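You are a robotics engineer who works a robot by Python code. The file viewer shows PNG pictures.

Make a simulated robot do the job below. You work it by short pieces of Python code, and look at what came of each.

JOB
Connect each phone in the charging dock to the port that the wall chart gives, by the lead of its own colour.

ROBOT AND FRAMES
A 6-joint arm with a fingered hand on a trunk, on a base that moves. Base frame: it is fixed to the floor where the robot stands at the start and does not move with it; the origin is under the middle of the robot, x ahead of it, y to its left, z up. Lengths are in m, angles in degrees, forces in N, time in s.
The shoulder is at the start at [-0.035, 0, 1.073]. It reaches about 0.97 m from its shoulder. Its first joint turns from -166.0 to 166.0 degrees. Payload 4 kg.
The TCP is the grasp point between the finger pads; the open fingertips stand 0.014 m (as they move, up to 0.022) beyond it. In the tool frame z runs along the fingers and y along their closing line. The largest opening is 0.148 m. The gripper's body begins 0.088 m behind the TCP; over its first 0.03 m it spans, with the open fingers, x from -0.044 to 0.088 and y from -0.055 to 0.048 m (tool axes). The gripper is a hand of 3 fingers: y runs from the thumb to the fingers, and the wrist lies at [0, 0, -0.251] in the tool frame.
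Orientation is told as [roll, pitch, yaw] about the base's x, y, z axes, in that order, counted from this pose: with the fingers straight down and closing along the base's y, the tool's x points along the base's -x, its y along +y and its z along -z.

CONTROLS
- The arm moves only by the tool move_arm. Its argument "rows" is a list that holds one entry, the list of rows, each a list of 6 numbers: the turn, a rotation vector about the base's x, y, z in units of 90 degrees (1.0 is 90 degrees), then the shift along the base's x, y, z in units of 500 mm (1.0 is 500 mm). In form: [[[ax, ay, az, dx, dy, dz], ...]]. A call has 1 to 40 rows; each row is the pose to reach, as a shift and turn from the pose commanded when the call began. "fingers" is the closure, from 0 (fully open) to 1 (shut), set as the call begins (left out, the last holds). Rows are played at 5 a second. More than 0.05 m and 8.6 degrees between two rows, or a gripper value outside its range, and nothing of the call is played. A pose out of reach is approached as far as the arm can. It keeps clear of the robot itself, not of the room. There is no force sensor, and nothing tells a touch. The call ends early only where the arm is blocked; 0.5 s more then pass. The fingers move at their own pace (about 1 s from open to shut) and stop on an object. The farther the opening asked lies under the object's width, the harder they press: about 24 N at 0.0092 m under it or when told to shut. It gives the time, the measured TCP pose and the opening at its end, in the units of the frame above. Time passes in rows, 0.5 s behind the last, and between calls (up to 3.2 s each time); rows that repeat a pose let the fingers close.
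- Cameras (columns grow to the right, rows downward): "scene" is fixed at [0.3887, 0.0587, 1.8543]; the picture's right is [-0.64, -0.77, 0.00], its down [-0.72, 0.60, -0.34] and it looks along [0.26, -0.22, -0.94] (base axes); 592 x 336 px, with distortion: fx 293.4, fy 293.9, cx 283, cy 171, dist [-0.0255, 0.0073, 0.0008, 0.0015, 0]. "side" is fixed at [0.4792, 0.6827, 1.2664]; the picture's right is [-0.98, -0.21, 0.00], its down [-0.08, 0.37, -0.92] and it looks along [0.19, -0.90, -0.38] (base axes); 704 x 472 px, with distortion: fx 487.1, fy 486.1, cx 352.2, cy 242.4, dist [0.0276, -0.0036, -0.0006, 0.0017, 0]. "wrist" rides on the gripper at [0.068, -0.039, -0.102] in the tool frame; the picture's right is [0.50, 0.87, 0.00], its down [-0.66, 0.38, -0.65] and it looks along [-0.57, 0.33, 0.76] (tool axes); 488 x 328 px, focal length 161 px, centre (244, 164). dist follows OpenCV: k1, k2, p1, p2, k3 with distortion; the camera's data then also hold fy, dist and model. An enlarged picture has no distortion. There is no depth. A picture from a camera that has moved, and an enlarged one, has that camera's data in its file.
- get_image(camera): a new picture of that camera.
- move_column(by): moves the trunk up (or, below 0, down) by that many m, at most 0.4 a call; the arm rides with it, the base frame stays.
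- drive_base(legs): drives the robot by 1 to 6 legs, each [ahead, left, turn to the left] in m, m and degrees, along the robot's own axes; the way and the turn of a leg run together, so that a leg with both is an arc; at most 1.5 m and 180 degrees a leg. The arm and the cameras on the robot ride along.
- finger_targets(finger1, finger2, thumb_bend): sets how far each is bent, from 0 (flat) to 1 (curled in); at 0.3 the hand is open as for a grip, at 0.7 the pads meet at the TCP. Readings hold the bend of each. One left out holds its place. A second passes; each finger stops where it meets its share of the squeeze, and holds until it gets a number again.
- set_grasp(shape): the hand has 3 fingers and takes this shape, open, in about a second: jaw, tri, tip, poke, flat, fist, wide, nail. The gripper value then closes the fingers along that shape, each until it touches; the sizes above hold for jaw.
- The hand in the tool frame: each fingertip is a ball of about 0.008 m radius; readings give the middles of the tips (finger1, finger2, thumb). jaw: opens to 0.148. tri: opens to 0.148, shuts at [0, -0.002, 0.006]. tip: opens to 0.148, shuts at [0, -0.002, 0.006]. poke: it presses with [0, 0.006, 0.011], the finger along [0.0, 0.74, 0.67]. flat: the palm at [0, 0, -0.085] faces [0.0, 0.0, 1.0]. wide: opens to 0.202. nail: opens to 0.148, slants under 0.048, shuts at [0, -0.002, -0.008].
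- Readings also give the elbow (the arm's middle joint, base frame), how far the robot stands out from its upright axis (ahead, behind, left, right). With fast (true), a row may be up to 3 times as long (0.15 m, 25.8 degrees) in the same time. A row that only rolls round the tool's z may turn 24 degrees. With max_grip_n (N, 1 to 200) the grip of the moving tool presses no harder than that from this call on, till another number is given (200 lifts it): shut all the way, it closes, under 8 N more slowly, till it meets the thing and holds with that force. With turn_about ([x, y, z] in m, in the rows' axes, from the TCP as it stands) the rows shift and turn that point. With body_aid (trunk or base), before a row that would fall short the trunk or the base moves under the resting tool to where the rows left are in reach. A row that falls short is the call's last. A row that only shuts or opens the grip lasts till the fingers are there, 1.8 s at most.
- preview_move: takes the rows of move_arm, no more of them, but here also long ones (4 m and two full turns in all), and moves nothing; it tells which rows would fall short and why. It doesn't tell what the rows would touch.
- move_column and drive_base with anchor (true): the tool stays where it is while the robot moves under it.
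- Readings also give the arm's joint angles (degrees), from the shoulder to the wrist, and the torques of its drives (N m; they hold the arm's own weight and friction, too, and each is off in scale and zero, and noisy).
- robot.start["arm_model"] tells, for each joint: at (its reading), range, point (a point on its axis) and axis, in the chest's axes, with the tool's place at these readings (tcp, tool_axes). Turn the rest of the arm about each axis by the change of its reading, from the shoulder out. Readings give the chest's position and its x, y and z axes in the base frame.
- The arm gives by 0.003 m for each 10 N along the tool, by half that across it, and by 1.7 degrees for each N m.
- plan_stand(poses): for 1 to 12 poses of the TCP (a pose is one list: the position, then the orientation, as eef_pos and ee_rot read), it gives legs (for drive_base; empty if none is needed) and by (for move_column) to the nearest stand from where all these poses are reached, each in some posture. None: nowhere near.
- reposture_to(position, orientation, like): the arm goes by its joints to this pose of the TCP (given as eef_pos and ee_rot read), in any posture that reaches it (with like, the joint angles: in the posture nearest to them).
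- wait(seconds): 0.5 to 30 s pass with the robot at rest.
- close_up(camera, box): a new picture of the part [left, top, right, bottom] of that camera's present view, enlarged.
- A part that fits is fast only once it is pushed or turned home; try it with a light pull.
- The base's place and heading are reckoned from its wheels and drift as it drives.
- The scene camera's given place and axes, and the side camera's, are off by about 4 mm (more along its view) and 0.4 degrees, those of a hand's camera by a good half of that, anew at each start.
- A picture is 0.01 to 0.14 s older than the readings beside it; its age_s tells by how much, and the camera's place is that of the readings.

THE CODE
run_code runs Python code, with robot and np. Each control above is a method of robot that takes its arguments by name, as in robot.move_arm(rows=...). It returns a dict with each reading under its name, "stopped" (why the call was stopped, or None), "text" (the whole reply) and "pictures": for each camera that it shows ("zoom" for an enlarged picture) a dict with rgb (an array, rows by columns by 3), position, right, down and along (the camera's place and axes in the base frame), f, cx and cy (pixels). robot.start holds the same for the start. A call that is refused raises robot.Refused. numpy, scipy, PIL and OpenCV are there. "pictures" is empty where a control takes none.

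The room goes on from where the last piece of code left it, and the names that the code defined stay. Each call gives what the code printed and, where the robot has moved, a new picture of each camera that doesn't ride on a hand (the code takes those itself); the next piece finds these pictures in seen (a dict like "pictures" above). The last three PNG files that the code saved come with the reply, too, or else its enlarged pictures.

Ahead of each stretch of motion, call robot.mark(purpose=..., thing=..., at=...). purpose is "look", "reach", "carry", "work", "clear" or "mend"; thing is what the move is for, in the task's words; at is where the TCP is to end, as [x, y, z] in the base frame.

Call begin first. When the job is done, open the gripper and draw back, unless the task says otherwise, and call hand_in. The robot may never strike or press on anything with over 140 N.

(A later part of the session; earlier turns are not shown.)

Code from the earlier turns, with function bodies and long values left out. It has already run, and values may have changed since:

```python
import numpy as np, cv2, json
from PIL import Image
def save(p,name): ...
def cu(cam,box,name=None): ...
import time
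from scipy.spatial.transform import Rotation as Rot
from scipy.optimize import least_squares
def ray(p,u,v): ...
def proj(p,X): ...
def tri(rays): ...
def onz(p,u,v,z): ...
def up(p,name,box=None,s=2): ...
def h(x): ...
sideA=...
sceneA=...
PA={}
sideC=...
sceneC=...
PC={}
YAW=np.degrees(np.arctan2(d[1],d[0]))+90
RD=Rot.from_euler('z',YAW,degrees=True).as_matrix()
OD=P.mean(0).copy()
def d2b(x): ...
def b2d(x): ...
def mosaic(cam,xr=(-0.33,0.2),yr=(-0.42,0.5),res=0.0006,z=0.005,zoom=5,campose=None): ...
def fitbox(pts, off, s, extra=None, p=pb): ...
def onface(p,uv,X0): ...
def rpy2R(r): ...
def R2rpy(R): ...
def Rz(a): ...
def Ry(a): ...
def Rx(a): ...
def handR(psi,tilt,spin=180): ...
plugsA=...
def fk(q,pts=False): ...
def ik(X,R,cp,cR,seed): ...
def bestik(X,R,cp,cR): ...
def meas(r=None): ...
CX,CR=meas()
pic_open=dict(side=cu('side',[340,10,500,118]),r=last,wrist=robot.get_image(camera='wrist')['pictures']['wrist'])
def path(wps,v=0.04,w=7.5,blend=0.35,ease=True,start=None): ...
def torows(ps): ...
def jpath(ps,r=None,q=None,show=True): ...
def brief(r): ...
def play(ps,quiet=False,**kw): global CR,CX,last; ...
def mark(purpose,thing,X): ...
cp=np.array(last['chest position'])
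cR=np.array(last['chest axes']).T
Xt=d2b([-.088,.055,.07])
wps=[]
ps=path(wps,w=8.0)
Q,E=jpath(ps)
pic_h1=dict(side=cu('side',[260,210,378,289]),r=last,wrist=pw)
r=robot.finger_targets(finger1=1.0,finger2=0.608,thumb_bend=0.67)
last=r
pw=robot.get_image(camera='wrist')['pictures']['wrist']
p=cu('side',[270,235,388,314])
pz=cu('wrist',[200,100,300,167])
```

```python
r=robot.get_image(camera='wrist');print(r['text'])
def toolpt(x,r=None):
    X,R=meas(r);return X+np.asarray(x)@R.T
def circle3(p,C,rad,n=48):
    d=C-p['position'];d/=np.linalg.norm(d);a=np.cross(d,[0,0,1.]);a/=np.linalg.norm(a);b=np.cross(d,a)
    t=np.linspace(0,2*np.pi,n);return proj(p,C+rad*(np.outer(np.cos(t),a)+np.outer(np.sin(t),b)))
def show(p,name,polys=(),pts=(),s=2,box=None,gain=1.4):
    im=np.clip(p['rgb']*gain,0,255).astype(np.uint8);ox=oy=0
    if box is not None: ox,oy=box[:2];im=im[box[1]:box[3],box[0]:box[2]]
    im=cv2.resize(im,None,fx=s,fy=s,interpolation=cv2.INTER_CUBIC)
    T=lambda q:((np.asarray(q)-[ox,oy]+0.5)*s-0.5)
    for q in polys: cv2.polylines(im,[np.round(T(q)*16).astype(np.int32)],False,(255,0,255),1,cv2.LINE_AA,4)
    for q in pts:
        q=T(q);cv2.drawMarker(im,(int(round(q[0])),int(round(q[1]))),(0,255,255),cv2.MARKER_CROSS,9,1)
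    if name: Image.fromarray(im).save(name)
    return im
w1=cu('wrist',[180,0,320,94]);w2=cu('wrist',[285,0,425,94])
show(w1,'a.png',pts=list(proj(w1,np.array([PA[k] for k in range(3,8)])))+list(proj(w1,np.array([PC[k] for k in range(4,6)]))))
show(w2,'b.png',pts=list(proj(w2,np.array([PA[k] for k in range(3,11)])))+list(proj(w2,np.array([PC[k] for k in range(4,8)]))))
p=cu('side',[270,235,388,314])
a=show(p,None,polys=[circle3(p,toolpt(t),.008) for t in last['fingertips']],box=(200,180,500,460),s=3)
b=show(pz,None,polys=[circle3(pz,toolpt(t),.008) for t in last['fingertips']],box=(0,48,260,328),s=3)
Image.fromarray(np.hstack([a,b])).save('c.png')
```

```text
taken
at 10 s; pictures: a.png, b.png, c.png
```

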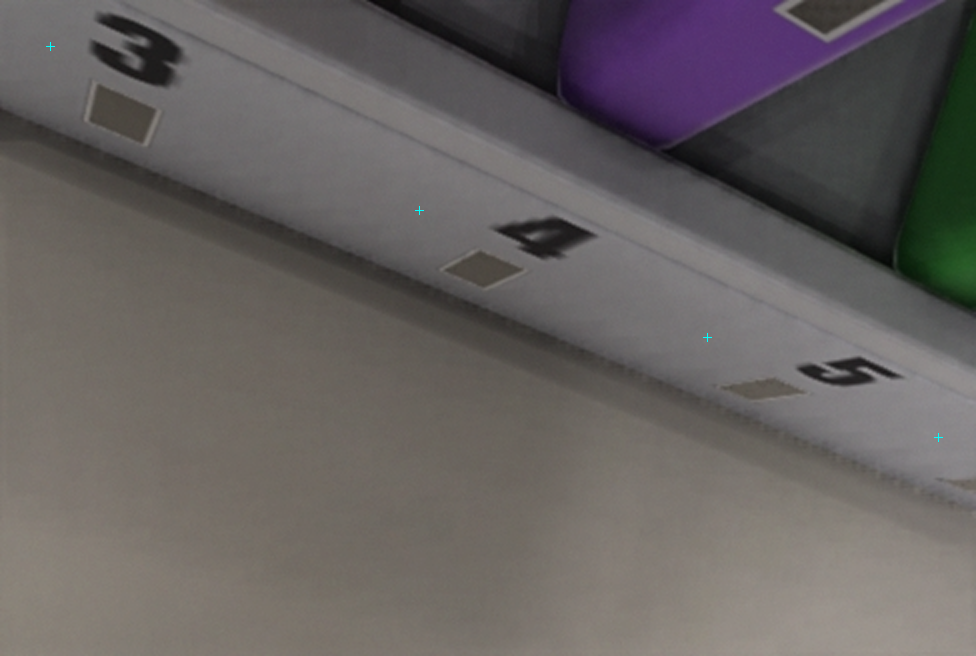

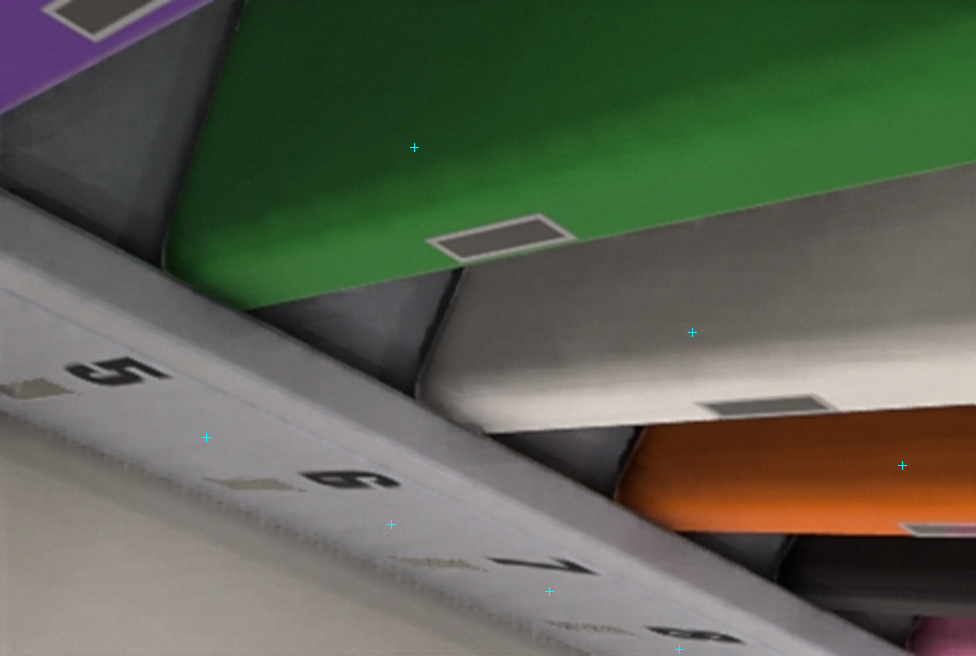

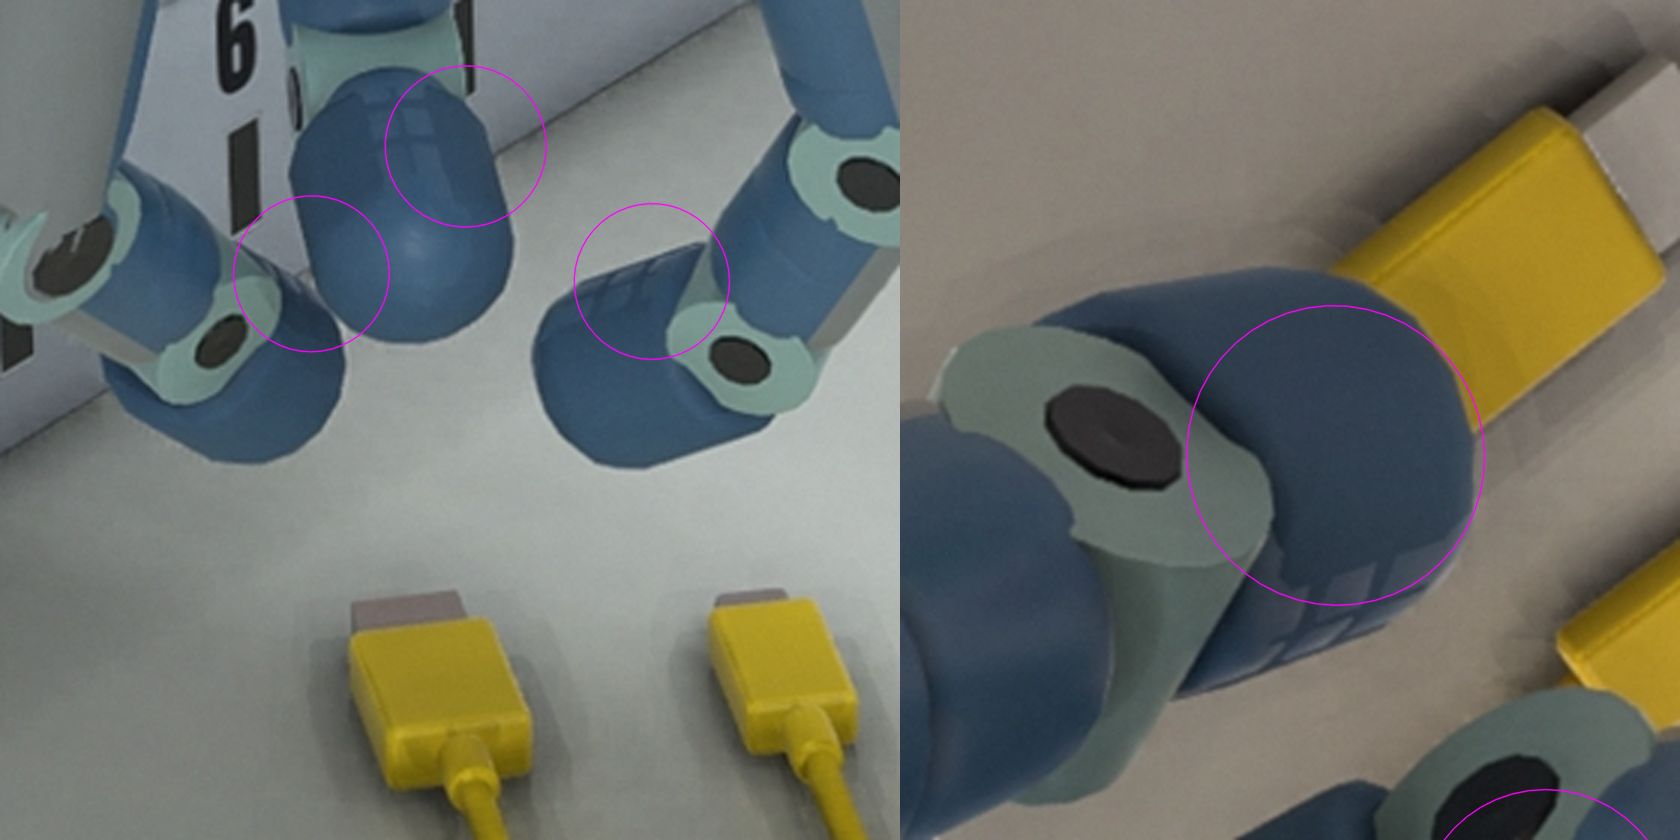

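```python
def darkblobs(p,amin=12,amax=900,thr=48,s=1):
    g=cv2.GaussianBlur(p['rgb'].astype(np.float32),(0,0),0.6)
    m=((g.max(2)<thr)).astype(np.uint8)
    n,lab,st,c=cv2.connectedComponentsWithStats(m)
    return [(c[i],st[i,4]) for i in range(1,n) if amin<st[i,4]<amax and st[i,4]>0.5*st[i,2]*st[i,3]]
p2s=cu('side',[270,235,388,314]); w3=cu('wrist',[140,105,320,226])
ims=[]
for nm,p,kw in [('S0side',pic_open['side'],dict(thr=55)),('S1side',pic_h1['side'],dict(thr=55)),('S2side',p2s,dict(thr=55)),('S0w',pic_open['wrist'],dict(thr=52)),('S1w',pic_h1['wrist'],dict(thr=52)),('S2w',w3,dict(thr=52,amax=3000))]:
    B_=darkblobs(p,**kw);print(nm,[(tuple(c.round(1).tolist()),int(a)) for c,a in B_])
    im=show(p,None,pts=[c for c,_ in B_],s=1 if 'side' in nm else 704/488);ims.append(cv2.resize(im,(704,474)))
Image.fromarray(np.vstack([np.hstack(ims[:2]),np.hstack(ims[2:4]),np.hstack(ims[4:])])).save('a.png')
```

```text
S0side [((630.3, 6.2), 422), ((368.9, 189.4), 164), ((397.7, 208.6), 48), ((138.8, 214.5), 484), ((539.9, 216.5), 520), ((97.1, 338.8), 380), ((569.7, 346.5), 429)]
S1side [((60.3, 22.7), 459), ((14.5, 64.6), 662), ((591.5, 72.5), 88), ((606.5, 189.2), 221), ((598.2, 193.0), 119), ((603.7, 232.9), 192), ((242.3, 250.2), 165), ((478.3, 274.2), 58), ((158.3, 293.0), 182), ((479.5, 306.3), 256), ((338.0, 303.1), 45), ((408.5, 312.9), 53), ((68.2, 338.6), 218), ((342.2, 325.7), 34), ((333.5, 345.8), 95), ((412.2, 345.5), 279), ((340.0, 391.4), 236), ((541.6, 389.0), 294), ((265.0, 420.7), 399), ((179.4, 431.0), 407), ((495.0, 445.9), 228), ((314.9, 448.3), 195), ((262.3, 448.5), 38), ((90.9, 467.6), 148), ((182.6, 468.1), 118)]
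S2side [((508.7, 6.5), 474), ((547.0, 39.4), 197), ((538.7, 43.0), 102), ((544.0, 84.0), 207), ((182.8, 100.7), 165), ((98.7, 143.2), 181), ((420.5, 156.6), 253), ((350.1, 163.2), 24), ((8.7, 189.3), 219), ((278.0, 192.5), 312), ((355.1, 192.2), 117), ((327.1, 188.5), 73), ((281.0, 238.3), 310), ((489.9, 241.0), 295), ((224.5, 266.0), 401), ((698.5, 261.4), 48), ((119.8, 281.9), 419), ((273.4, 293.6), 198), ((204.5, 293.8), 145), ((446.1, 299.6), 236), ((31.8, 331.8), 440), ((123.3, 331.3), 429), ((36.0, 382.4), 474), ((371.3, 441.8), 57)]
S0w [((288.2, 4.8), 88), ((308.7, 10.2), 321), ((361.8, 102.2), 62), ((124.7, 103.4), 58), ((147.1, 120.5), 94), ((115.4, 144.4), 322), ((374.8, 144.0), 190), ((45.2, 188.3), 211)]
S1w [((298.2, 0.6), 15), ((411.3, 0.5), 31), ((199.8, 7.2), 46), ((257.9, 33.3), 31), ((372.3, 65.0), 171), ((217.9, 126.1), 34), ((290.0, 129.3), 46), ((205.0, 137.0), 47), ((155.2, 148.5), 257), ((330.0, 149.2), 145), ((173.2, 166.2), 68), ((312.4, 164.8), 13), ((407.4, 176.5), 24), ((75.3, 181.3), 19), ((245.5, 198.8), 37), ((424.8, 212.6), 83), ((245.6, 239.0), 489), ((102.5, 214.9), 13), ((49.1, 219.6), 14), ((420.0, 232.5), 204), ((95.8, 244.0), 20), ((262.9, 251.1), 43), ((24.9, 257.6), 14), ((3.2, 323.6), 64)]
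S2w [((16.9, 1.5), 34), ((92.8, 64.6), 71), ((201.9, 93.5), 364), ((327.7, 100.9), 56), ((282.0, 138.0), 26), ((401.7, 159.9), 850), ((272.0, 162.5), 383), ((410.8, 312.9), 24)]
at 10 s; pictures: a.png
```

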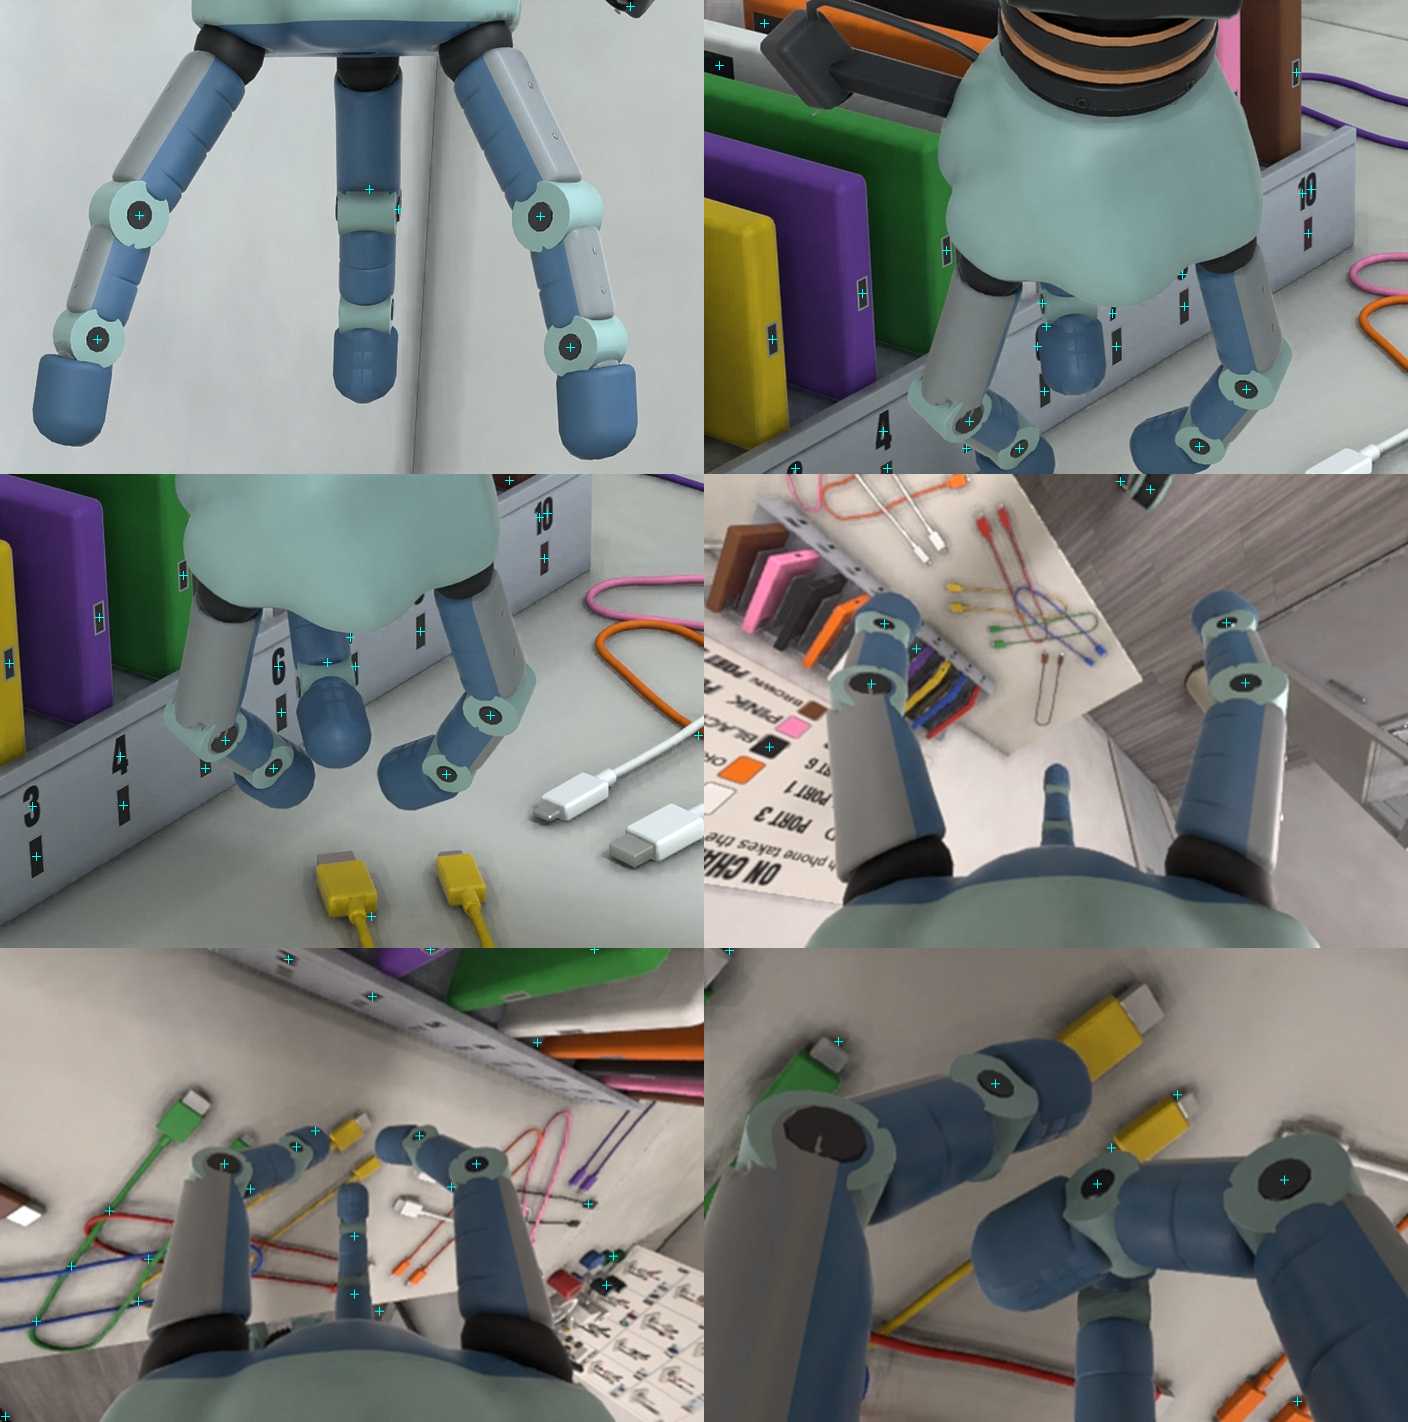

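```python
class BA:
    def __init__(s): s.par={};s.obs=[]
    def add(s,n,v,sig): 
        if n not in s.par: s.par[n]=[np.array(v,float).ravel().copy(),np.array(v,float).ravel().copy(),np.broadcast_to(np.array(sig,float),np.array(v).ravel().shape).copy()]
    def get(s): return {k:v[0] for k,v in s.par.items()}
    def solve(s,verbose=True):
        ks=list(s.par);ix=np.cumsum([0]+[len(s.par[k][0]) for k in ks])
        x0=np.concatenate([s.par[k][1] for k in ks]);sg=np.concatenate([s.par[k][2] for k in ks]);xs=np.concatenate([s.par[k][0] for k in ks])
        def un(z): x=x0+z*sg;return {k:x[ix[i]:ix[i+1]] for i,k in enumerate(ks)}
        def f(z): v=un(z);return np.concatenate([z]+[np.ravel(o(v)) for _,o in s.obs])
        r=least_squares(f,(xs-x0)/sg,loss='soft_l1',f_scale=2.5,max_nfev=40);v=un(r.x)
        C=np.linalg.inv(r.jac.T@r.jac);sd=np.sqrt(np.diag(C))*sg;s.sd={k:sd[ix[i]:ix[i+1]] for i,k in enumerate(ks)}
        for k in ks:s.par[k][0]=v[k]
        if verbose: print('cost',round(r.cost,1),'big:',[(n,np.ravel(o(v)).round(1).tolist()) for n,o in s.obs if np.abs(o(v)).max()>2.5])
        return v
def rv(x): return Rot.from_rotvec(x).as_matrix()
def fixcam(p,c):
    q=dict(p);R=rv(c[3:]);q['position']=p['position']+c[:3]
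    for k in('right','down','along'):q[k]=R@p[k]
    return q
# nominal wrist camera in the tool frame
_X,_R=meas(last);_pw=robot.get_image(camera='wrist')['pictures']['wrist']
WP0=np.array([0.068,-0.039,-0.102]);WP1=_R.T@(_pw['position']-_X);WR0=_R.T@np.stack([_pw['right'],_pw['down'],_pw['along']],1);print(WP1,WR0.T)
u_,_,vt_=np.linalg.svd(WR0);WR0=u_@vt_;WP0=WP1
def wristcam(p,X,R,c):
    q=dict(p);q['position']=X+R@(WP0+c[:3]);M=R@rv(c[3:])@WR0
    q['right'],q['down'],q['along']=M.T;return q
def stpose(v,st): X,R=ST[st];c=v['st_'+st];return X+c[:3],rv(c[3:])@R
ST={};ba=BA()
def station(n,r): ST[n]=meas(r);ba.add('st_'+n,np.zeros(6),[3e-4]*3+[8e-4]*3)
station('0',pic_open['r']);station('1',pic_h1['r']);station('2',last)
ba.add('side',np.zeros(6),[.015,.015,.005,.008,.008,.015]);ba.add('scene',np.zeros(6),[.015,.015,.006,.008,.008,.015]);ba.add('wrist',np.zeros(6),[.002]*3+[.004]*3)
ba.add('dock',[OD[0],OD[1],OD[2],np.radians(YAW)],[.03,.03,.02,.03]);ba.add('dim',[.042,.0165,.083,.0064],[1e-4,3e-4,1e-3,1e-3])
def dockpt(v,x): return v['dock'][:3]+Rz(np.degrees(v['dock'][3]))@np.asarray(x)
def portD(v,t,k): return np.array([0,(5.5-k)*v['dim'][0],v['dim'][1]]) if t=='A' else np.array([v['dim'][3],(5.5-k)*v['dim'][0],v['dim'][2]])
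def camof(v,cam,p,st=None): return wristcam(p,*stpose(v,st),v['wrist']) if cam=='wrist' else fixcam(p,v[cam])
def obs(n,cam,p,uv,fn,sig=0.7,st=None): ba.obs.append((n,lambda v:(proj(camof(v,cam,p,st),fn(v))[0]-np.array(uv))/sig))
def obsport(cam,p,t,k,uv,sig=0.7,st=None): obs(f'{cam}{st}{t}{k}',cam,p,uv,lambda v:dockpt(v,portD(v,t,k)),sig,st)
for k in range(1,11):
    obsport('side',sideA[k][0],'A',k,h(sideA[k][1]));obsport('side',sideC[k][0],'C',k,h(sideC[k][1]))
    obsport('scene',sceneA[k][0],'A',k,sceneA[k][1],1);obsport('scene',sceneC[k][0],'C',k,sceneC[k][1],1)
for p_,t,k,uv in [(w1,'A',3,(122,113)),(w1,'A',4,(483,270)),(w1,'A',5,(763,389)),(w2,'A',6,(256,485)),(w2,'A',7,(437,563)),(w2,'A',8,(589,628)),(w2,'C',5,(502,239)),(w2,'C',6,(768,406))]:
    obsport('wrist',p_,t,k,h(uv),0.7,'2')
FD=[np.array([.866025,.5,0]),np.array([-.866025,.5,0]),np.array([0,-1.,0])]
for ty in 'ft': ba.add('L'+ty,[.03,.022,.008,.007],[.01,.01,.003,.003])
def cap(fi,state,j,cam,p,st,uv,tip,sig=0.7):
    ty='t' if fi==2 else 'f';key=f'c{ty}{state}';rt=tip
    if key not in ba.par:
        ba.add(key,[rt[0]+.02,-.04,rt[0]+.01,-.012],.03)
        ba.obs.append((key,lambda v:np.array([np.hypot(*(v[key][:2]-v[key][2:]))-v['L'+ty][0],(np.hypot(*(v[key][2:]-np.array(rt)))-v['L'+ty][1])/2.5])/1e-4))
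    e=FD[fi];t=np.cross([0,0,1.],e);X,R=ST[st];sgn=np.sign((R.T@(p['position']-X)-e*tip[0])@t)
    def fn(v):
        X,R=stpose(v,st);c=v[key][2*j:2*j+2];return X+R@(e*c[0]+[0,0,c[1]]+sgn*t*v['L'+ty][2+j])
    obs(f'{key}{cam}{fi}{j}',cam,p,uv,fn,sig,st)
P0s,P0w,P1s,P1w=pic_open['side'],pic_open['wrist'],pic_h1['side'],pic_h1['wrist']
for a in [(2,0,1,'wrist',P0w,'0',(124.7,103.4),(.0815,.0063),.3),(2,0,0,'wrist',P0w,'0',(115.4,144.4),(.0815,.0063),.5),(0,0,1,'wrist',P0w,'0',(361.8,102.2),(.0823,.0063),.3),(0,0,0,'wrist',P0w,'0',(374.8,144),(.0823,.0063),.3),
 (1,0,0,'side',P0s,'0',(138.8,214.5),(.0823,.0063)),(1,0,1,'side',P0s,'0',(97.1,338.8),(.0823,.0063)),(0,0,0,'side',P0s,'0',(539.9,216.5),(.0823,.0063)),(0,0,1,'side',P0s,'0',(569.7,346.5),(.0823,.0063)),
 (2,1,1,'wrist',P1w,'1',(205,137),(.0226,.0059),.3),(2,1,0,'wrist',P1w,'1',(155.2,148.5),(.0226,.0059),.5),(0,1,1,'wrist',P1w,'1',(290,129.3),(.0234,.0058),.3),(0,1,0,'wrist',P1w,'1',(330,149.2),(.0234,.0058),.3),
 (2,1,0,'side',P1s,'1',(265,420.7),(.0226,.0059),1.2),(2,1,1,'side',P1s,'1',(314.9,448.3),(.0226,.0059)),(1,1,0,'side',P1s,'1',(541.6,389),(.0234,.0058)),(1,1,1,'side',P1s,'1',(495,445.9),(.0234,.0058)),
 (2,2,1,'wrist',w3,'2',(201.9,93.5),(.0137,.0064)),(2,2,0,'wrist',w3,'2',(83.5,126.5),(.0137,.0064),1.5),(2,2,0,'side',p2s,'2',(224.5,266),(.0137,.0064),1.2),(2,2,1,'side',p2s,'2',(273.4,293.6),(.0137,.0064))]: cap(*a)
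def freept(n,x0): ba.add(n,x0,.03);return lambda v:v[n]
for n,uw,us in [('y1',(641,170),(571,683)),('y2',(704,272),(634,679))]:
    fn=freept(n,d2b([-.065,.03,.006]));obs(n+'w','wrist',pz,np.array(uw)/2.5-.3,fn,1,'2');obs(n+'s','side',p2s,np.array(us)/1.8-.22,fn,1)
V=ba.solve()
for k in ['side','scene','wrist','dock','dim','Lf','Lt','cf0','cf1','ct0','ct1','ct2','y1','y2','st_0','st_2']: print(k,V[k],'+-',ba.sd[k])
```

```text
[ 0.0655 -0.0382 -0.1017] [[ 0.4987  0.8668 -0.0002]
 [-0.6583  0.3785 -0.6507]
 [-0.5639  0.3247  0.7594]]
cost 19.5 big: []
side [-0.006  -0.0046 -0.0001 -0.0051 -0.0054 -0.0002] +- [0.0013 0.0013 0.0013 0.001  0.001  0.0021]
scene [-0.0116 -0.0072  0.0014 -0.0012 -0.0038  0.0034] +- [0.0049 0.0047 0.0029 0.004  0.0045 0.0032]
wrist [ 0.0017 -0.0004  0.0005 -0.0044 -0.0001 -0.0004] +- [0.0003 0.0005 0.001  0.0018 0.0022 0.0021]
dock [ 0.7485 -0.188   0.8015 -0.3887] +- [0.0005 0.0007 0.0011 0.0023]
dim [0.042  0.0165 0.0829 0.006 ] +- [0.0001 0.0003 0.0003 0.0001]
Lf [0.0338 0.0217 0.0092 0.0086] +- [0.0002 0.0009 0.0003 0.0003]
Lt [0.0327 0.022  0.0093 0.0089] +- [0.0006 0.0011 0.0004 0.0004]
cf0 [ 0.0666 -0.0469  0.078  -0.015 ] +- [0.0002 0.001  0.0002 0.001 ]
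cf1 [ 0.052  -0.0401  0.0394 -0.0088] +- [0.0002 0.0011 0.0003 0.0011]
ct0 [ 0.0656 -0.046   0.0775 -0.0155] +- [0.0004 0.0011 0.0004 0.0012]
ct1 [ 0.0526 -0.0397  0.0332 -0.0133] +- [0.0004 0.0012 0.0005 0.0012]
ct2 [ 0.0461 -0.0377  0.0268 -0.0112] +- [0.0005 0.0012 0.0005 0.0012]
y1 [ 0.7072 -0.131   0.8065] +- [0.0005 0.0007 0.0011]
y2 [ 0.6965 -0.1365  0.8058] +- [0.0005 0.0007 0.0011]
st_0 [ 0.0002  0.      0.0001  0.     -0.0006 -0.0001] +- [0.0003 0.0003 0.0003 0.0008 0.0008 0.0008]
st_2 [-0.0002  0.0001 -0.0003 -0.0001  0.0001  0.0003] +- [0.0003 0.0003 0.0003 0.0008 0.0008 0.0008]
at 10 s; pictures: none, as the robot has not moved
```

```python
from scipy.spatial import ConvexHull
from scipy.ndimage import map_coordinates,gaussian_filter1d
def setframe():
    global OD,YAW,RD
    OD=V['dock'][:3].copy();YAW=np.degrees(V['dock'][3]);RD=Rz(YAW)
setframe()
def shot(cam,box=None):
    p=cu(cam,box) if box is not None else robot.get_image(camera=cam)['pictures'][cam]
    p['raw']={k:p[k] for k in('position','right','down','along')};p['cam']=cam;p['r']=last
    return wristcam(p,*meas(),V['wrist']) if cam=='wrist' else fixcam(p,V[cam])
SZ=dict(wrist=(488,328),side=(704,472),scene=(592,336))
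NOM={c:robot.start['pictures'][c] for c in('side','scene')}
def look(cam,X,zoom=6):
    f=fixcam(NOM[cam],V[cam]) if cam!='wrist' else wristcam(_pw,*meas(),V['wrist'])
    u,v=proj(f,X)[0];W,H=SZ[cam];bw,bh=W/zoom,H/zoom
    u0=int(round(min(max(u-bw/2,0),W-bw)));v0=int(round(min(max(v-bh/2,0),H-bh)))
    return shot(cam,[u0,v0,min(W,u0+int(np.ceil(bw))),min(H,v0+int(np.ceil(bh)))])
# curled finger joints from its caps
_c=wristcam(w3,*meas(),V['wrist'])
def capplane(uv,hh):
    o,d=ray(_c,*uv);X,R=meas();o=R.T@(o-X);d=R.T@d;t=np.cross([0,0,1.],FD[0]);s=(-hh-o@t)/(d@t);P=o+s*d;return P@FD[0],P[2]
print('curl',capplane((401.7,159.9),.0092),capplane((272,162.5),.0086));CURL=np.array([capplane((401.7,159.9),.0092),capplane((272,162.5),.0086)])
def fingerjoints(r=None):
    r=r or last;out=[]
    for i,t in enumerate(np.array(r['fingertips'])):
        rr=t@FD[i]
        if t[2]<-0.012: J=CURL
        elif i==2: J=np.array([[np.interp(rr,[0,.0137,.0226,.0815],a) for a in ([.036,.0461,.0526,.0656],[-.035,-.0377,-.0397,-.046])],[np.interp(rr,[0,.0137,.0226,.0815],a) for a in ([.016,.0268,.0332,.0775],[-.008,-.0112,-.0133,-.0155])]])
        else: J=np.array([[np.interp(rr,[0,.0234,.0823],a) for a in ([.036,.052,.0666],[-.036,-.0401,-.0469])],[np.interp(rr,[0,.0234,.0823],a) for a in ([.019,.0394,.078],[-.004,-.0088,-.015])]])
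        out.append(np.array([FD[i]*.037+[0,0,-.086]]+[FD[i]*j[0]+[0,0,j[1]] for j in J]+[t]))
    return out
def occluded(p,P3,rad=.0108):
    r=p['r'];o=p['position'];occ=np.zeros(len(P3),bool)
    C=[];RAD=[]
    for J in fingerjoints(r):
        for a,b in zip(J[:-1],J[1:]):
            for s in np.linspace(0,1,7): C.append(a+(b-a)*s*(0.93 if b is J[-1] else 1));RAD.append(rad)
    for z in (-.10,-.13,-.16,-.2,-.25): C.append([0,0,z]);RAD.append(.05)
    C=toolpt(np.array(C),r);D=P3-o;L=np.linalg.norm(D,axis=1);D/=L[:,None]
    s=D@(C-o).T;d2=((C-o)**2).sum(1)[None]-s*s
    return ((d2<np.array(RAD)[None]**2)&(s<L[:,None]+.002)&(s>0)).any(1)
DIM=dict(A=np.array([.023,.0158,.0076,.009,.012,.0045,.0012,.0002]),C=np.array([.023,.012,.0065,.0065,.0083,.0026,.0012,.0008]))
_sg=np.array([[a,b,c] for a in(-1,1) for b in(-1,1) for c in(-1,1)],float)
def rbox_sil(p,X,R,c,half,rho,step=.0009):
    # silhouette samples of a rounded box: points in the plug frame, and image normals
    V3=c+_sg*(half-rho);uv=proj(p,X+V3@R.T);H=ConvexHull(uv).vertices;o=R.T@(p['position']-X);pts=[];nr=[];ctr=uv.mean(0)
    for a,b in zip(H,np.roll(H,-1)):
        A,B=V3[a],V3[b];n3=np.cross(B-A,A-o);n3/=np.linalg.norm(n3)
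        if n3@(A-c)<0:n3=-n3
        e=uv[b]-uv[a];le=np.linalg.norm(e);n2=np.array([e[1],-e[0]])/max(le,1e-9)
        if n2@(uv[a]-ctr)<0:n2=-n2
        m=int(min(np.linalg.norm(B-A)/step,le/2.5))
        for s in (np.arange(m)+.5)/max(m,1): pts.append((A+(B-A)*s,n3));nr.append(n2)
    return pts,nr,uv[H]
def inpoly(poly,q,m): 
    poly=poly.astype(np.float32);return np.array([cv2.pointPolygonTest(poly,(float(a),float(b)),True)>-m for a,b in q],bool)
def samples(p,X,R,d):
    L,W,T,lm,wm,tm,rb,rm=d;o=R.T@(p['position']-X);px=p['f']/np.linalg.norm(o)
    cb,hb=np.zeros(3),np.array([L,W,T])/2;cm,hm=np.array([L/2+lm/2,0,0]),np.array([lm,wm,tm])/2
    bp,bn,bh=rbox_sil(p,X,R,cb,hb,rb);mp,mn,mh=rbox_sil(p,X,R,cm,hm,rm,.0006)
    rel=proj(p,X+(np.array([-L/2-.009,0,0])+_sg*[.009,.0026,.0026])@R.T);rel=rel[ConvexHull(rel).vertices]
    S=[]
    B3=np.array([a+n*rb for a,n in bp]);q=proj(p,X+B3@R.T);ok=~inpoly(mh,q,px*(rm+.0004))&~inpoly(rel,q,0)
    S+=[(0,(a-cb)/(hb-rb),n3,n2) for (a,n3),n2,k in zip(bp,bn,ok) if k]
    if mp:
        M3=np.array([a+n*rm for a,n in mp]);q=proj(p,X+M3@R.T);ok=M3[:,0]>L/2+.001
        if o[0]<L/2: ok&=~inpoly(bh,q,px*(rb+.0004))
        S+=[(1,(a-cm)/(hm-rm),n3,n2) for (a,n3),n2,k in zip(mp,mn,ok) if k]
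    K=np.array([s[0] for s in S]);U=np.array([s[1] for s in S]);N3=np.array([s[2] for s in S]);N2=np.array([s[3] for s in S])
    ok=~occluded(p,X+spts(K,U,N3,d)@R.T)
    return K[ok],U[ok],N3[ok],N2[ok]
def spts(K,U,N3,d):
    L,W,T,lm,wm,tm,rb,rm=d
    return np.where(K[:,None]==0,U*(np.array([L,W,T])/2-rb)+N3*rb,np.array([L/2+lm/2,0,0])+U*(np.array([lm,wm,tm])/2-rm)+N3*rm)
def feat(p):
    if 'lab' not in p:
        g=cv2.GaussianBlur(p['rgb'].astype(np.float32)/255,(0,0),0.8);p['lab']=cv2.cvtColor(g,cv2.COLOR_RGB2Lab)*np.array([1,1.3,1.3],np.float32)
    return p['lab']
def edges(p,q,N2,rng):
    ts=np.arange(-rng-1,rng+1.01,.5);G=q[:,None]+N2[:,None]*ts[None,:,None];lab=feat(p);Tn=N2[:,::-1]*[1,-1]
    I=sum(np.stack([map_coordinates(lab[...,c],[G[...,1]+k*Tn[:,1,None],G[...,0]+k*Tn[:,0,None]],order=1,mode='nearest') for c in range(3)],-1) for k in(-1.5,0,1.5))/3
    g=np.linalg.norm(I[:,2:]-I[:,:-2],axis=2);t=ts[1:-1];sc=g*np.exp(-.5*(t/(rng*.8))**2);j=np.clip(sc.argmax(1),1,len(t)-2);i=np.arange(len(q))
    a,b,c=g[i,j-1],g[i,j],g[i,j+1];off=np.clip(.5*(a-c)/np.minimum(a-2*b+c,-1e-6),-1,1)
    H,W=lab.shape[:2];ins=(q[:,0]>3)&(q[:,0]<W-4)&(q[:,1]>3)&(q[:,1]<H-4)
    return t[j]+off*.5,np.clip(b/2.5,0,1)*(b>=a)*(b>=c)*ins
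def fitplug(ps,X,R,ty,sig=(.003,.003,.003,.1,.1,.1),rngs=(.0025,.0015,.001,.0006,.0004),freedim=False,prior=None):
    d=DIM[ty].copy();X0,R0_=(X.copy(),R.copy()) if prior is None else prior;sig=np.array(sig)
    for rg in rngs:
        D=[]
        for p in ps:
            K,U,N3,N2=samples(p,X,R,d)
            if len(K)==0: continue
            q=proj(p,X+spts(K,U,N3,d)@R.T);px=p['f']/np.linalg.norm(p['position']-X)
            t,w=edges(p,q,N2,max(2.,rg*px));D.append((p,K,U,N3,N2,q+N2*t[:,None],w,max(0.7,rg*px/5)))
        def res(z,pri=True):
            Xn=X+R@z[:3]*1e-3;Rn=R@rv(z[3:6]*.02);dn=d+(np.r_[z[6:],0,0]*1e-3 if freedim else 0)
            o=[((proj(p,Xn+spts(K,U,N3,dn)@Rn.T)-tg)*N2).sum(1)*w/s for p,K,U,N3,N2,tg,w,s in D]
            e=np.concatenate(o);e=np.sign(e)*np.sqrt(np.log1p(e*e))*0.7
            if not pri: return np.concatenate(o)
            return np.r_[e,R0_.T@(Xn-X0)/sig[:3],Rot.from_matrix(R0_.T@Rn).as_rotvec()/sig[3:],(dn-DIM[ty])[:6]/5e-4]
        s=least_squares(res,np.zeros(12 if freedim else 6),max_nfev=25,diff_step=None);e=res(s.x,False)
        X=X+R@s.x[:3]*1e-3;R=R@rv(s.x[3:6]*.02)
        if freedim:d=d+np.r_[s.x[6:],0,0]*1e-3
    sd=np.sqrt(np.diag(np.linalg.inv(s.jac.T@s.jac)))[:6]*[1,1,1,1.146,1.146,1.146]
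    W_=np.concatenate([x[6] for x in D])
    return dict(X=X,R=R,d=d,ty=ty,sd=sd,inl=float(((np.abs(e)<1.5)&(W_>.3)).mean()),n=len(e))
def plugdots(p,f):
    K,U,N3,N2=samples(p,f['X'],f['R'],f['d']);return proj(p,f['X']+spts(K,U,N3,f['d'])@f['R'].T) if len(K) else np.zeros((0,2))
def panel(p,X,size=.06,fits=(),polys=(),out=560,gain=1.5):
    c=proj(p,X)[0];hw=size/2*p['f']/((X-p['position'])@p['along']);s=out/2/hw
    M=np.array([[s,0,out/2-s*c[0]],[0,s,out/2-s*c[1]]]);im=cv2.warpAffine(np.clip(p['rgb']*gain,0,255).astype(np.uint8),M,(out,out),flags=cv2.INTER_CUBIC)
    T=lambda q:np.round((np.asarray(q)@M[:,:2].T+M[:,2])*16).astype(np.int32)
    for f in fits:
        for q in T(plugdots(p,f)): cv2.circle(im,(int(q[0]),int(q[1])),18,(0,255,255),-1,cv2.LINE_AA,4)
    for P in polys: cv2.polylines(im,[T(proj(p,P))],False,(255,0,255),1,cv2.LINE_AA,4)
    return im
def row(name,*ims): Image.fromarray(np.hstack(ims)).save(name)
def plugR(psi,roll=0,pitch=0): return RD@Rz(psi)@Ry(-pitch)@Rx(roll)
def angles(R):
    a=Rot.from_matrix(RD.T@R).as_euler('ZYX',degrees=True);return np.array([a[0],-a[1],a[2]])
def tell(f,n=''): print(n,'pos mm',(b2d(f['X'])*1000).round(1),'head,pitch,roll',angles(f['R']).round(1),'sd',f['sd'].round(2),'inl %.2f/%d'%(f['inl'],f['n']))
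Xy=d2b([-.078,.046,.0038]);pa=look('wrist',Xy,5);pb_=look('side',Xy)
fA=fitplug([pa,pb_],Xy,plugR(-43),'A',sig=(.004,.004,.002,.01,.01,.1),rngs=(.004,.0025,.0015,.001,.0006,.0004),freedim=True);tell(fA);print(fA['d'])
Xy=d2b([-.104,.020,.0032])
fC=fitplug([pa,pb_],Xy,plugR(-43),'C',sig=(.004,.004,.002,.01,.01,.1),rngs=(.004,.0025,.0015,.001,.0006,.0004),freedim=True);tell(fC);print(fC['d'])
Xm=(fA['X']+fC['X'])/2
row('a.png',panel(pa,Xm,.08,[fA,fC],out=700),panel(pb_,Xm,.08,[fA,fC],out=700))
```

```text
curl (np.float64(0.03174345309848571), np.float64(-0.038939948443070575)) (np.float64(0.0026090295454270634), np.float64(-0.02223992362418306))
 pos mm [-78.9  45.9   2.5] head,pitch,roll [-42.1  -0.2  -0.1] sd [0.27 0.1  0.21 0.53 0.47 0.29] inl 0.66/154
[0.0231 0.0157 0.008  0.0091 0.0121 0.0041 0.0012 0.0002]
 pos mm [-105.2   19.5    2. ] head,pitch,roll [-44.3  -0.4  -0. ] sd [0.14 0.14 0.25 0.57 0.52 0.56] inl 0.51/106
[0.023  0.0121 0.0066 0.0064 0.0082 0.0021 0.0012 0.0008]
at 10 s; pictures: a.png
```

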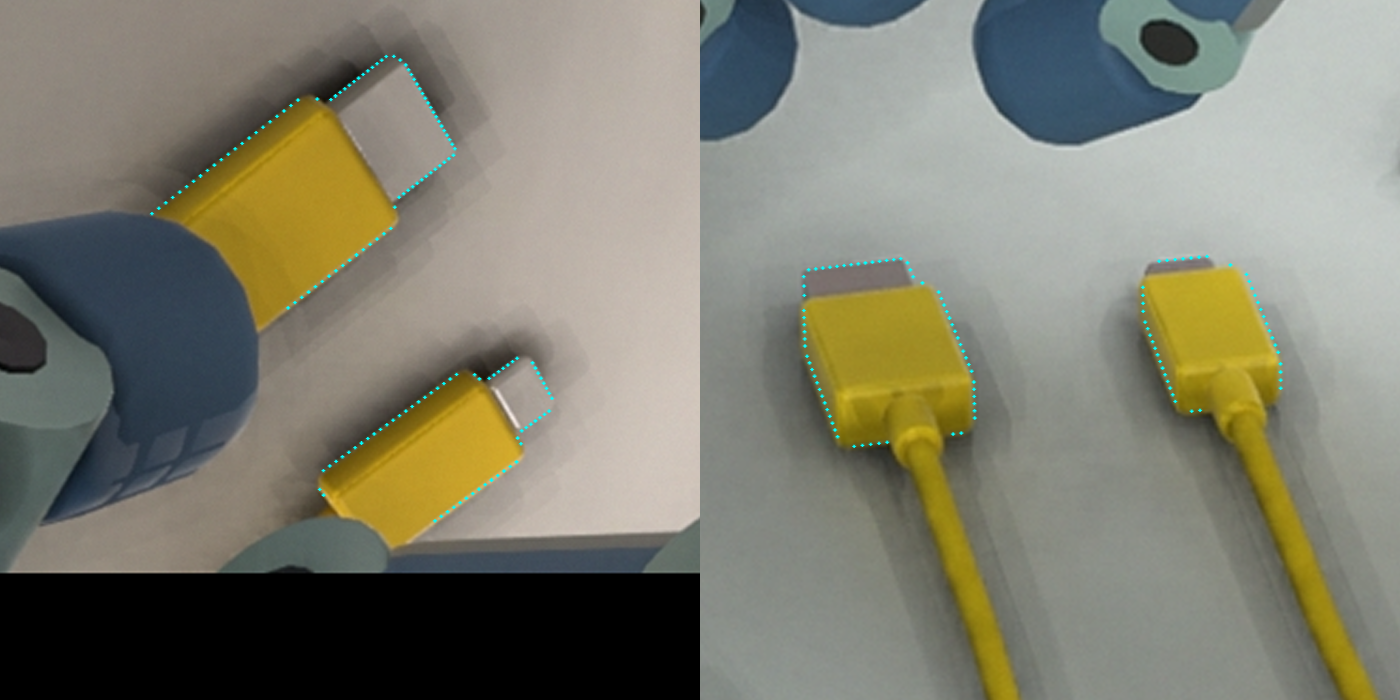

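```python
ba.par['dim'][1][1:3]=[.018,.0844];ba.par['dim'][2][1]=5e-4
ba.obs.append(('ytab',lambda v:(np.array([v['y1'][2],v['y2'][2]])-v['dock'][2]-.0062)/3e-4))
V=ba.solve();setframe();print(V['dock'],V['dim'],V['wrist'])
DIM['A']=np.array([.023,.0158,.0079,.009,.012,.0043,.0012,.0002]);DIM['C']=np.array([.023,.012,.0065,.0064,.0082,.0023,.0012,.0008])
import mujoco
def flipsim(ty='A',mut=.6,muf=1.2,pts=((3.0,14.0),(7,12.5),(11,10.5)),ey=0,ez=0,qgap=34,qdz=-2,R=8,rounded=False,kt=3e-4,F=8,trace=False,condim=4):
    W,T=(16,8) if ty=='A' else (12,6.5)
    if rounded:
        vs=[(a*.0115,b*(W/2-1.2+1.2*np.cos(t))/1e3,c*(T/2-1.2+1.2*np.sin(t))/1e3) for a,b,c in _sg for t in np.linspace(0,np.pi/2,4)]
        asset='<asset><mesh name="m" vertex="%s"/></asset>'%' '.join('%f %f %f'%v for v in vs);g='type="mesh" mesh="m"'
    else: asset='';g=f'type="box" size=".0115 {W/2e3} {T/2e3}"'
    def fin(n): return f'''<body name="{n}" gravcomp="1"><joint name="{n}x" type="slide" axis="1 0 0" damping="15"/><joint name="{n}y" type="slide" axis="0 1 0" damping="15"/><joint name="{n}z" type="slide" axis="0 0 1" damping="15"/><geom type="sphere" size="{R/1e3}" mass=".05" friction="{muf} .004 .0001" condim="{condim}" contype="2" conaffinity="1" priority="1" solref=".004 1" solimp=".95 .99 .001"/></body>'''
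    xml=f'''<mujoco><option timestep=".001" cone="elliptic" impratio="10" integrator="implicitfast"/>{asset}<worldbody><geom type="plane" size="1 1 1" friction="{mut} .001 .0001" solref=".004 1" solimp=".95 .99 .001"/>
    <body name="p" pos="0 0 {T/2e3}"><freejoint/><geom {g} mass=".008" friction="{mut} .001 .0001" solref=".004 1" solimp=".95 .99 .001"/></body>{fin('P')}{fin('Q')}</worldbody>
    <actuator>{''.join(f'<position joint="{n}{a}" kp="2000"/>' for n in 'PQ' for a in 'xyz')}</actuator></mujoco>'''
    m=mujoco.MjModel.from_xml_string(xml);d=mujoco.MjData(m)
    way=np.array([(pts[0][0],pts[0][1]+5)]+list(pts))+[W/2+ey,ez];fin_gap=T+2*R
    def tg(y,z,gap): return np.array([0,y,z,-(gap-fin_gap)*.577,y-gap,z+qdz*gap/qgap])/1e3
    d.qpos[7:]=d.ctrl[:]=tg(*way[0],qgap);out=[]
    def roll(): M=d.xmat[1].reshape(3,3);return -np.degrees(np.arctan2(M[2,1],M[2,2]))
    def step(): 
        d.xfrc_applied[1,3]=kt*np.radians(roll());M=d.xmat[1].reshape(3,3);d.xfrc_applied[1,5]=-2e-3*np.arctan2(M[1,0],M[0,0]);mujoco.mj_step(m,d)
    fmax=0
    for a,b in zip(way[:-1],way[1:]):
        for s in np.linspace(0,1,300): d.ctrl[:]=tg(*(a+(b-a)*s),qgap);step();fmax=max(fmax,-d.actuator_force[2])
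        out.append(round(roll()))
    gap=qgap
    for i in range(700):
        if d.actuator_force[4]<F and gap>10: gap-=.04
        d.ctrl[:]=tg(*way[-1],gap);step()
    M=d.xmat[1].reshape(3,3)
    return out,round(roll()),round(fmax,1),round((d.qpos[8]-d.qpos[11])*1e3,1),round(np.degrees(np.arctan2(M[1,0],M[0,0]))),round(d.qpos[2]*1e3,1)
t=time.time()
for mut in (.3,.6,1.):
    for muf in (1.,1.5):
        for rd in (False,True): print(mut,muf,rd,flipsim(mut=mut,muf=muf,rounded=rd,pts=((2,14.5),(7,13),(11,11))))
print(time.time()-t)
```

```text
cost 20.0 big: []
[ 0.7484 -0.188   0.8    -0.3887] [0.042  0.018  0.0844 0.0061] [ 0.0017 -0.0004  0.0004 -0.0044 -0.0001 -0.0004]
0.3 1.0 False ([0, 38, 0], 2, np.float64(2.5), np.float64(29.9), 8, np.float64(4.1))
0.3 1.0 True ([0, 46, 4], 2, np.float64(1.8), np.float64(28.8), 10, np.float64(4.0))
0.3 1.5 False ([0, 38, 0], 2, np.float64(2.5), np.float64(29.9), 8, np.float64(4.2))
0.3 1.5 True ([0, 46, 46], 1, np.float64(1.8), np.float64(28.8), 10, np.float64(4.0))
0.6 1.0 False ([0, 38, 66], 87, np.float64(2.5), np.float64(22.7), 20, np.float64(8.8))
0.6 1.0 True ([0, 39, 67], 87, np.float64(1.8), np.float64(22.7), 20, np.float64(8.5))
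0.6 1.5 False ([0, 38, 66], 87, np.float64(2.5), np.float64(22.7), 20, np.float64(8.7))
0.6 1.5 True ([0, 39, 67], 87, np.float64(1.8), np.float64(22.7), 20, np.float64(8.4))
1.0 1.0 False ([0, 38, 66], 87, np.float64(2.5), np.float64(22.7), 20, np.float64(8.7))
1.0 1.0 True ([0, 39, 67], 87, np.float64(1.8), np.float64(22.7), 20, np.float64(8.5))
1.0 1.5 False ([0, 38, 66], 87, np.float64(2.5), np.float64(22.7), 20, np.float64(8.6))
1.0 1.5 True ([0, 39, 67], 87, np.float64(1.8), np.float64(22.7), 20, np.float64(8.4))
0.6577839851379395
at 10 s; pictures: none, as the robot has not moved
```

```python
mark('reach','large plug of the yellow lead',meas()[0])
X_before=meas()[0]
r=robot.move_column(by=-0.12,anchor=True);last=r;brief(r);print(r['chest position'],r['chest axes'],r['stands out'],r['trunk travel left (down, up)'],meas()[0]-X_before)
r=robot.finger_targets(finger1=1.0,finger2=0.74,thumb_bend=0.555);last=r;brief(r)
pw=shot('wrist');up(pw,'a.png',s=2)
p=look('side',meas()[0]);up(p,'b.png',s=1.3)
```

```text
t 12.2 stop None D [-0.084   0.065   0.0679] err mm [1.1 1.7 2.9] deg [-0.   0.1  0.1] open 0.0325 bend [1.0, 0.6, 0.68] 
 tips [[-0.0183, -0.0099, -0.0452], [-0.0228, 0.0126, 0.0056], [-0.0002, -0.006, -0.0013]] 
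 q [13.1, 15.6, 0.0, 98.1, -21.6, 42.8, 126.9] tq [0.74, -17.62, -0.72, -7.0, -0.28, -0.2, 0.09]
[0.1275, 0.0972, 0.9632] [[0.9771, -0.0037, -0.2129], [0.0038, 1.0, 0.0], [0.2129, -0.0008, 0.9771]] [0.594, 0.318, 0.362, 0.26] [-0.105, 0.212] [0.0006 0.0015 0.0001]
t 13.1 stop None D [-0.0856  0.0639  0.0673] err mm [-0.5  0.6  2.3] deg [-0.   0.2  0.1] open 0.0365 bend [1.0, 0.73, 0.57] 
 tips [[-0.0183, -0.0099, -0.0452], [-0.0021, 0.0007, 0.0014], [-0.0002, -0.0267, 0.0]] 
 q [13.1, 15.7, 0.0, 98.1, -21.6, 42.8, 127.0] tq [1.14, -18.0, 0.07, -7.09, -0.25, -0.17, 0.04]
at 13 s; pictures: scene, side, a.png, b.png
```

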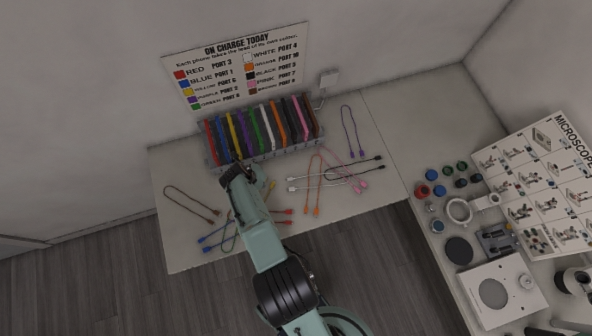

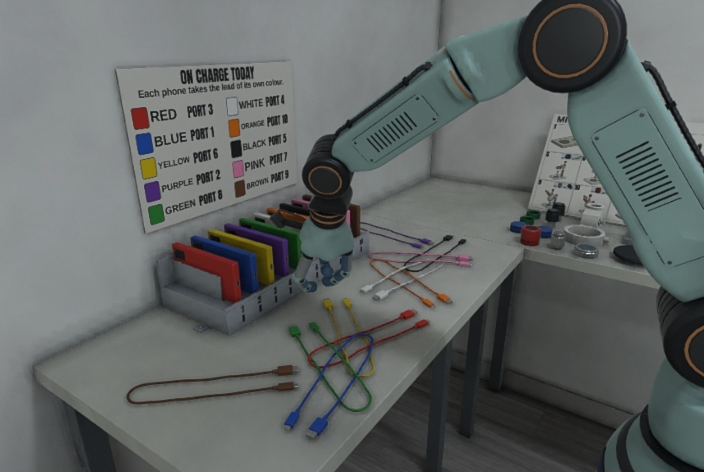

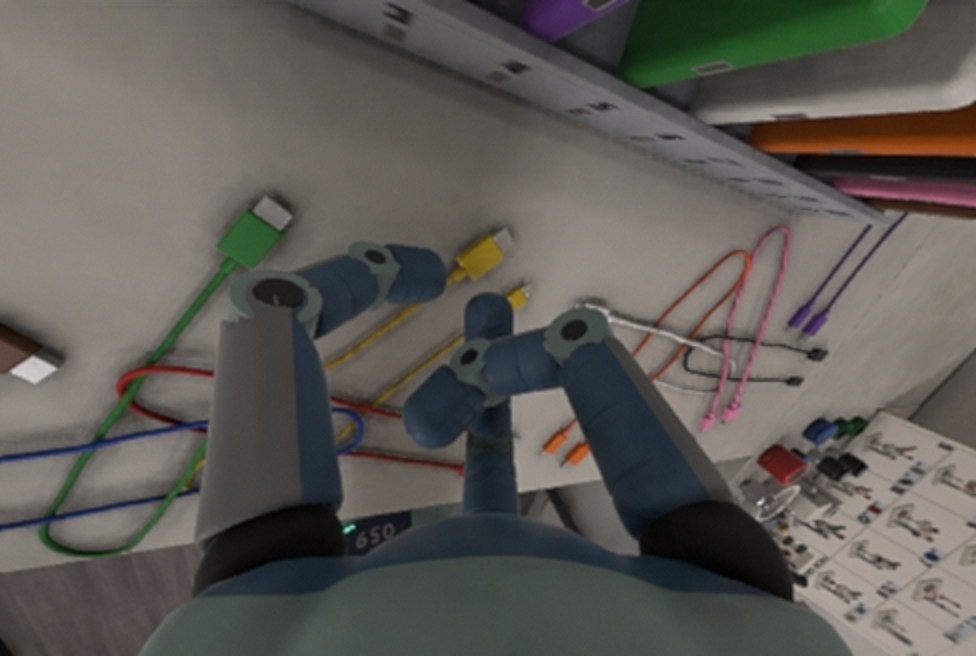

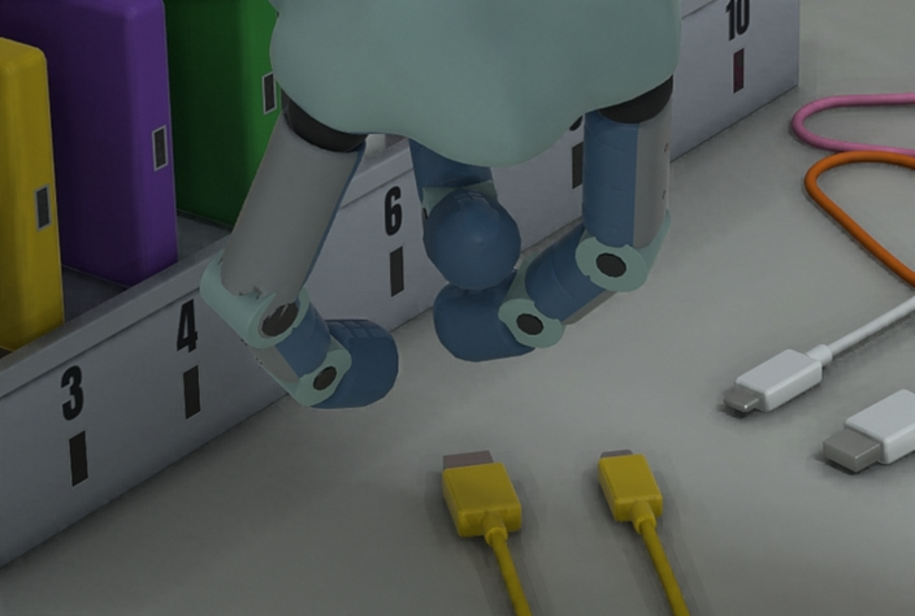

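```python
r=robot.wait(seconds=0.5);last=r;brief(r);print(r['text'])
```

```text
t 13.6 stop None D [-0.0855  0.0639  0.0673] err mm [-0.5  0.6  2.3] deg [0.  0.1 0.1] open 0.0355 bend [1.0, 0.74, 0.56] 
 tips [[-0.0183, -0.0099, -0.0452], [-0.0008, 0.0009, 0.0009], [0.0005, -0.027, -0.0015]] 
 q [13.1, 15.7, 0.0, 98.1, -21.6, 42.8, 127.0] tq [0.99, -17.63, -0.64, -6.85, -0.26, -0.19, 0.05]
t: 13.6
eef_pos: [0.6935, -0.0964, 0.8673]
ee_rot: [11.4, 18.8, 146.7]
opening: 0.0355
shape: fingers
bend: [1.0, 0.74, 0.56]
fingertips: [[-0.0183, -0.0099, -0.0452], [-0.0008, 0.0009, 0.0009], [0.0005, -0.027, -0.0015]]
joint angles: [13.1, 15.7, 0.0, 98.1, -21.6, 42.8, 127.0]
joint torques: [0.99, -17.63, -0.64, -6.85, -0.26, -0.19, 0.05]
elbow: [0.3615, 0.0644, 1.2687]
trunk travel left (down, up): [-0.105, 0.212]
robot x, y, heading: [0.1878, 0.0985, -0.5]
stands out: [0.594, 0.318, 0.362, 0.26]
chest position: [0.1275, 0.0972, 0.9632]
chest axes: [[0.9771, -0.0037, -0.2129], [0.0038, 1.0, 0.0], [0.2129, -0.0008, 0.9771]]
at 14 s; pictures: scene, side
```

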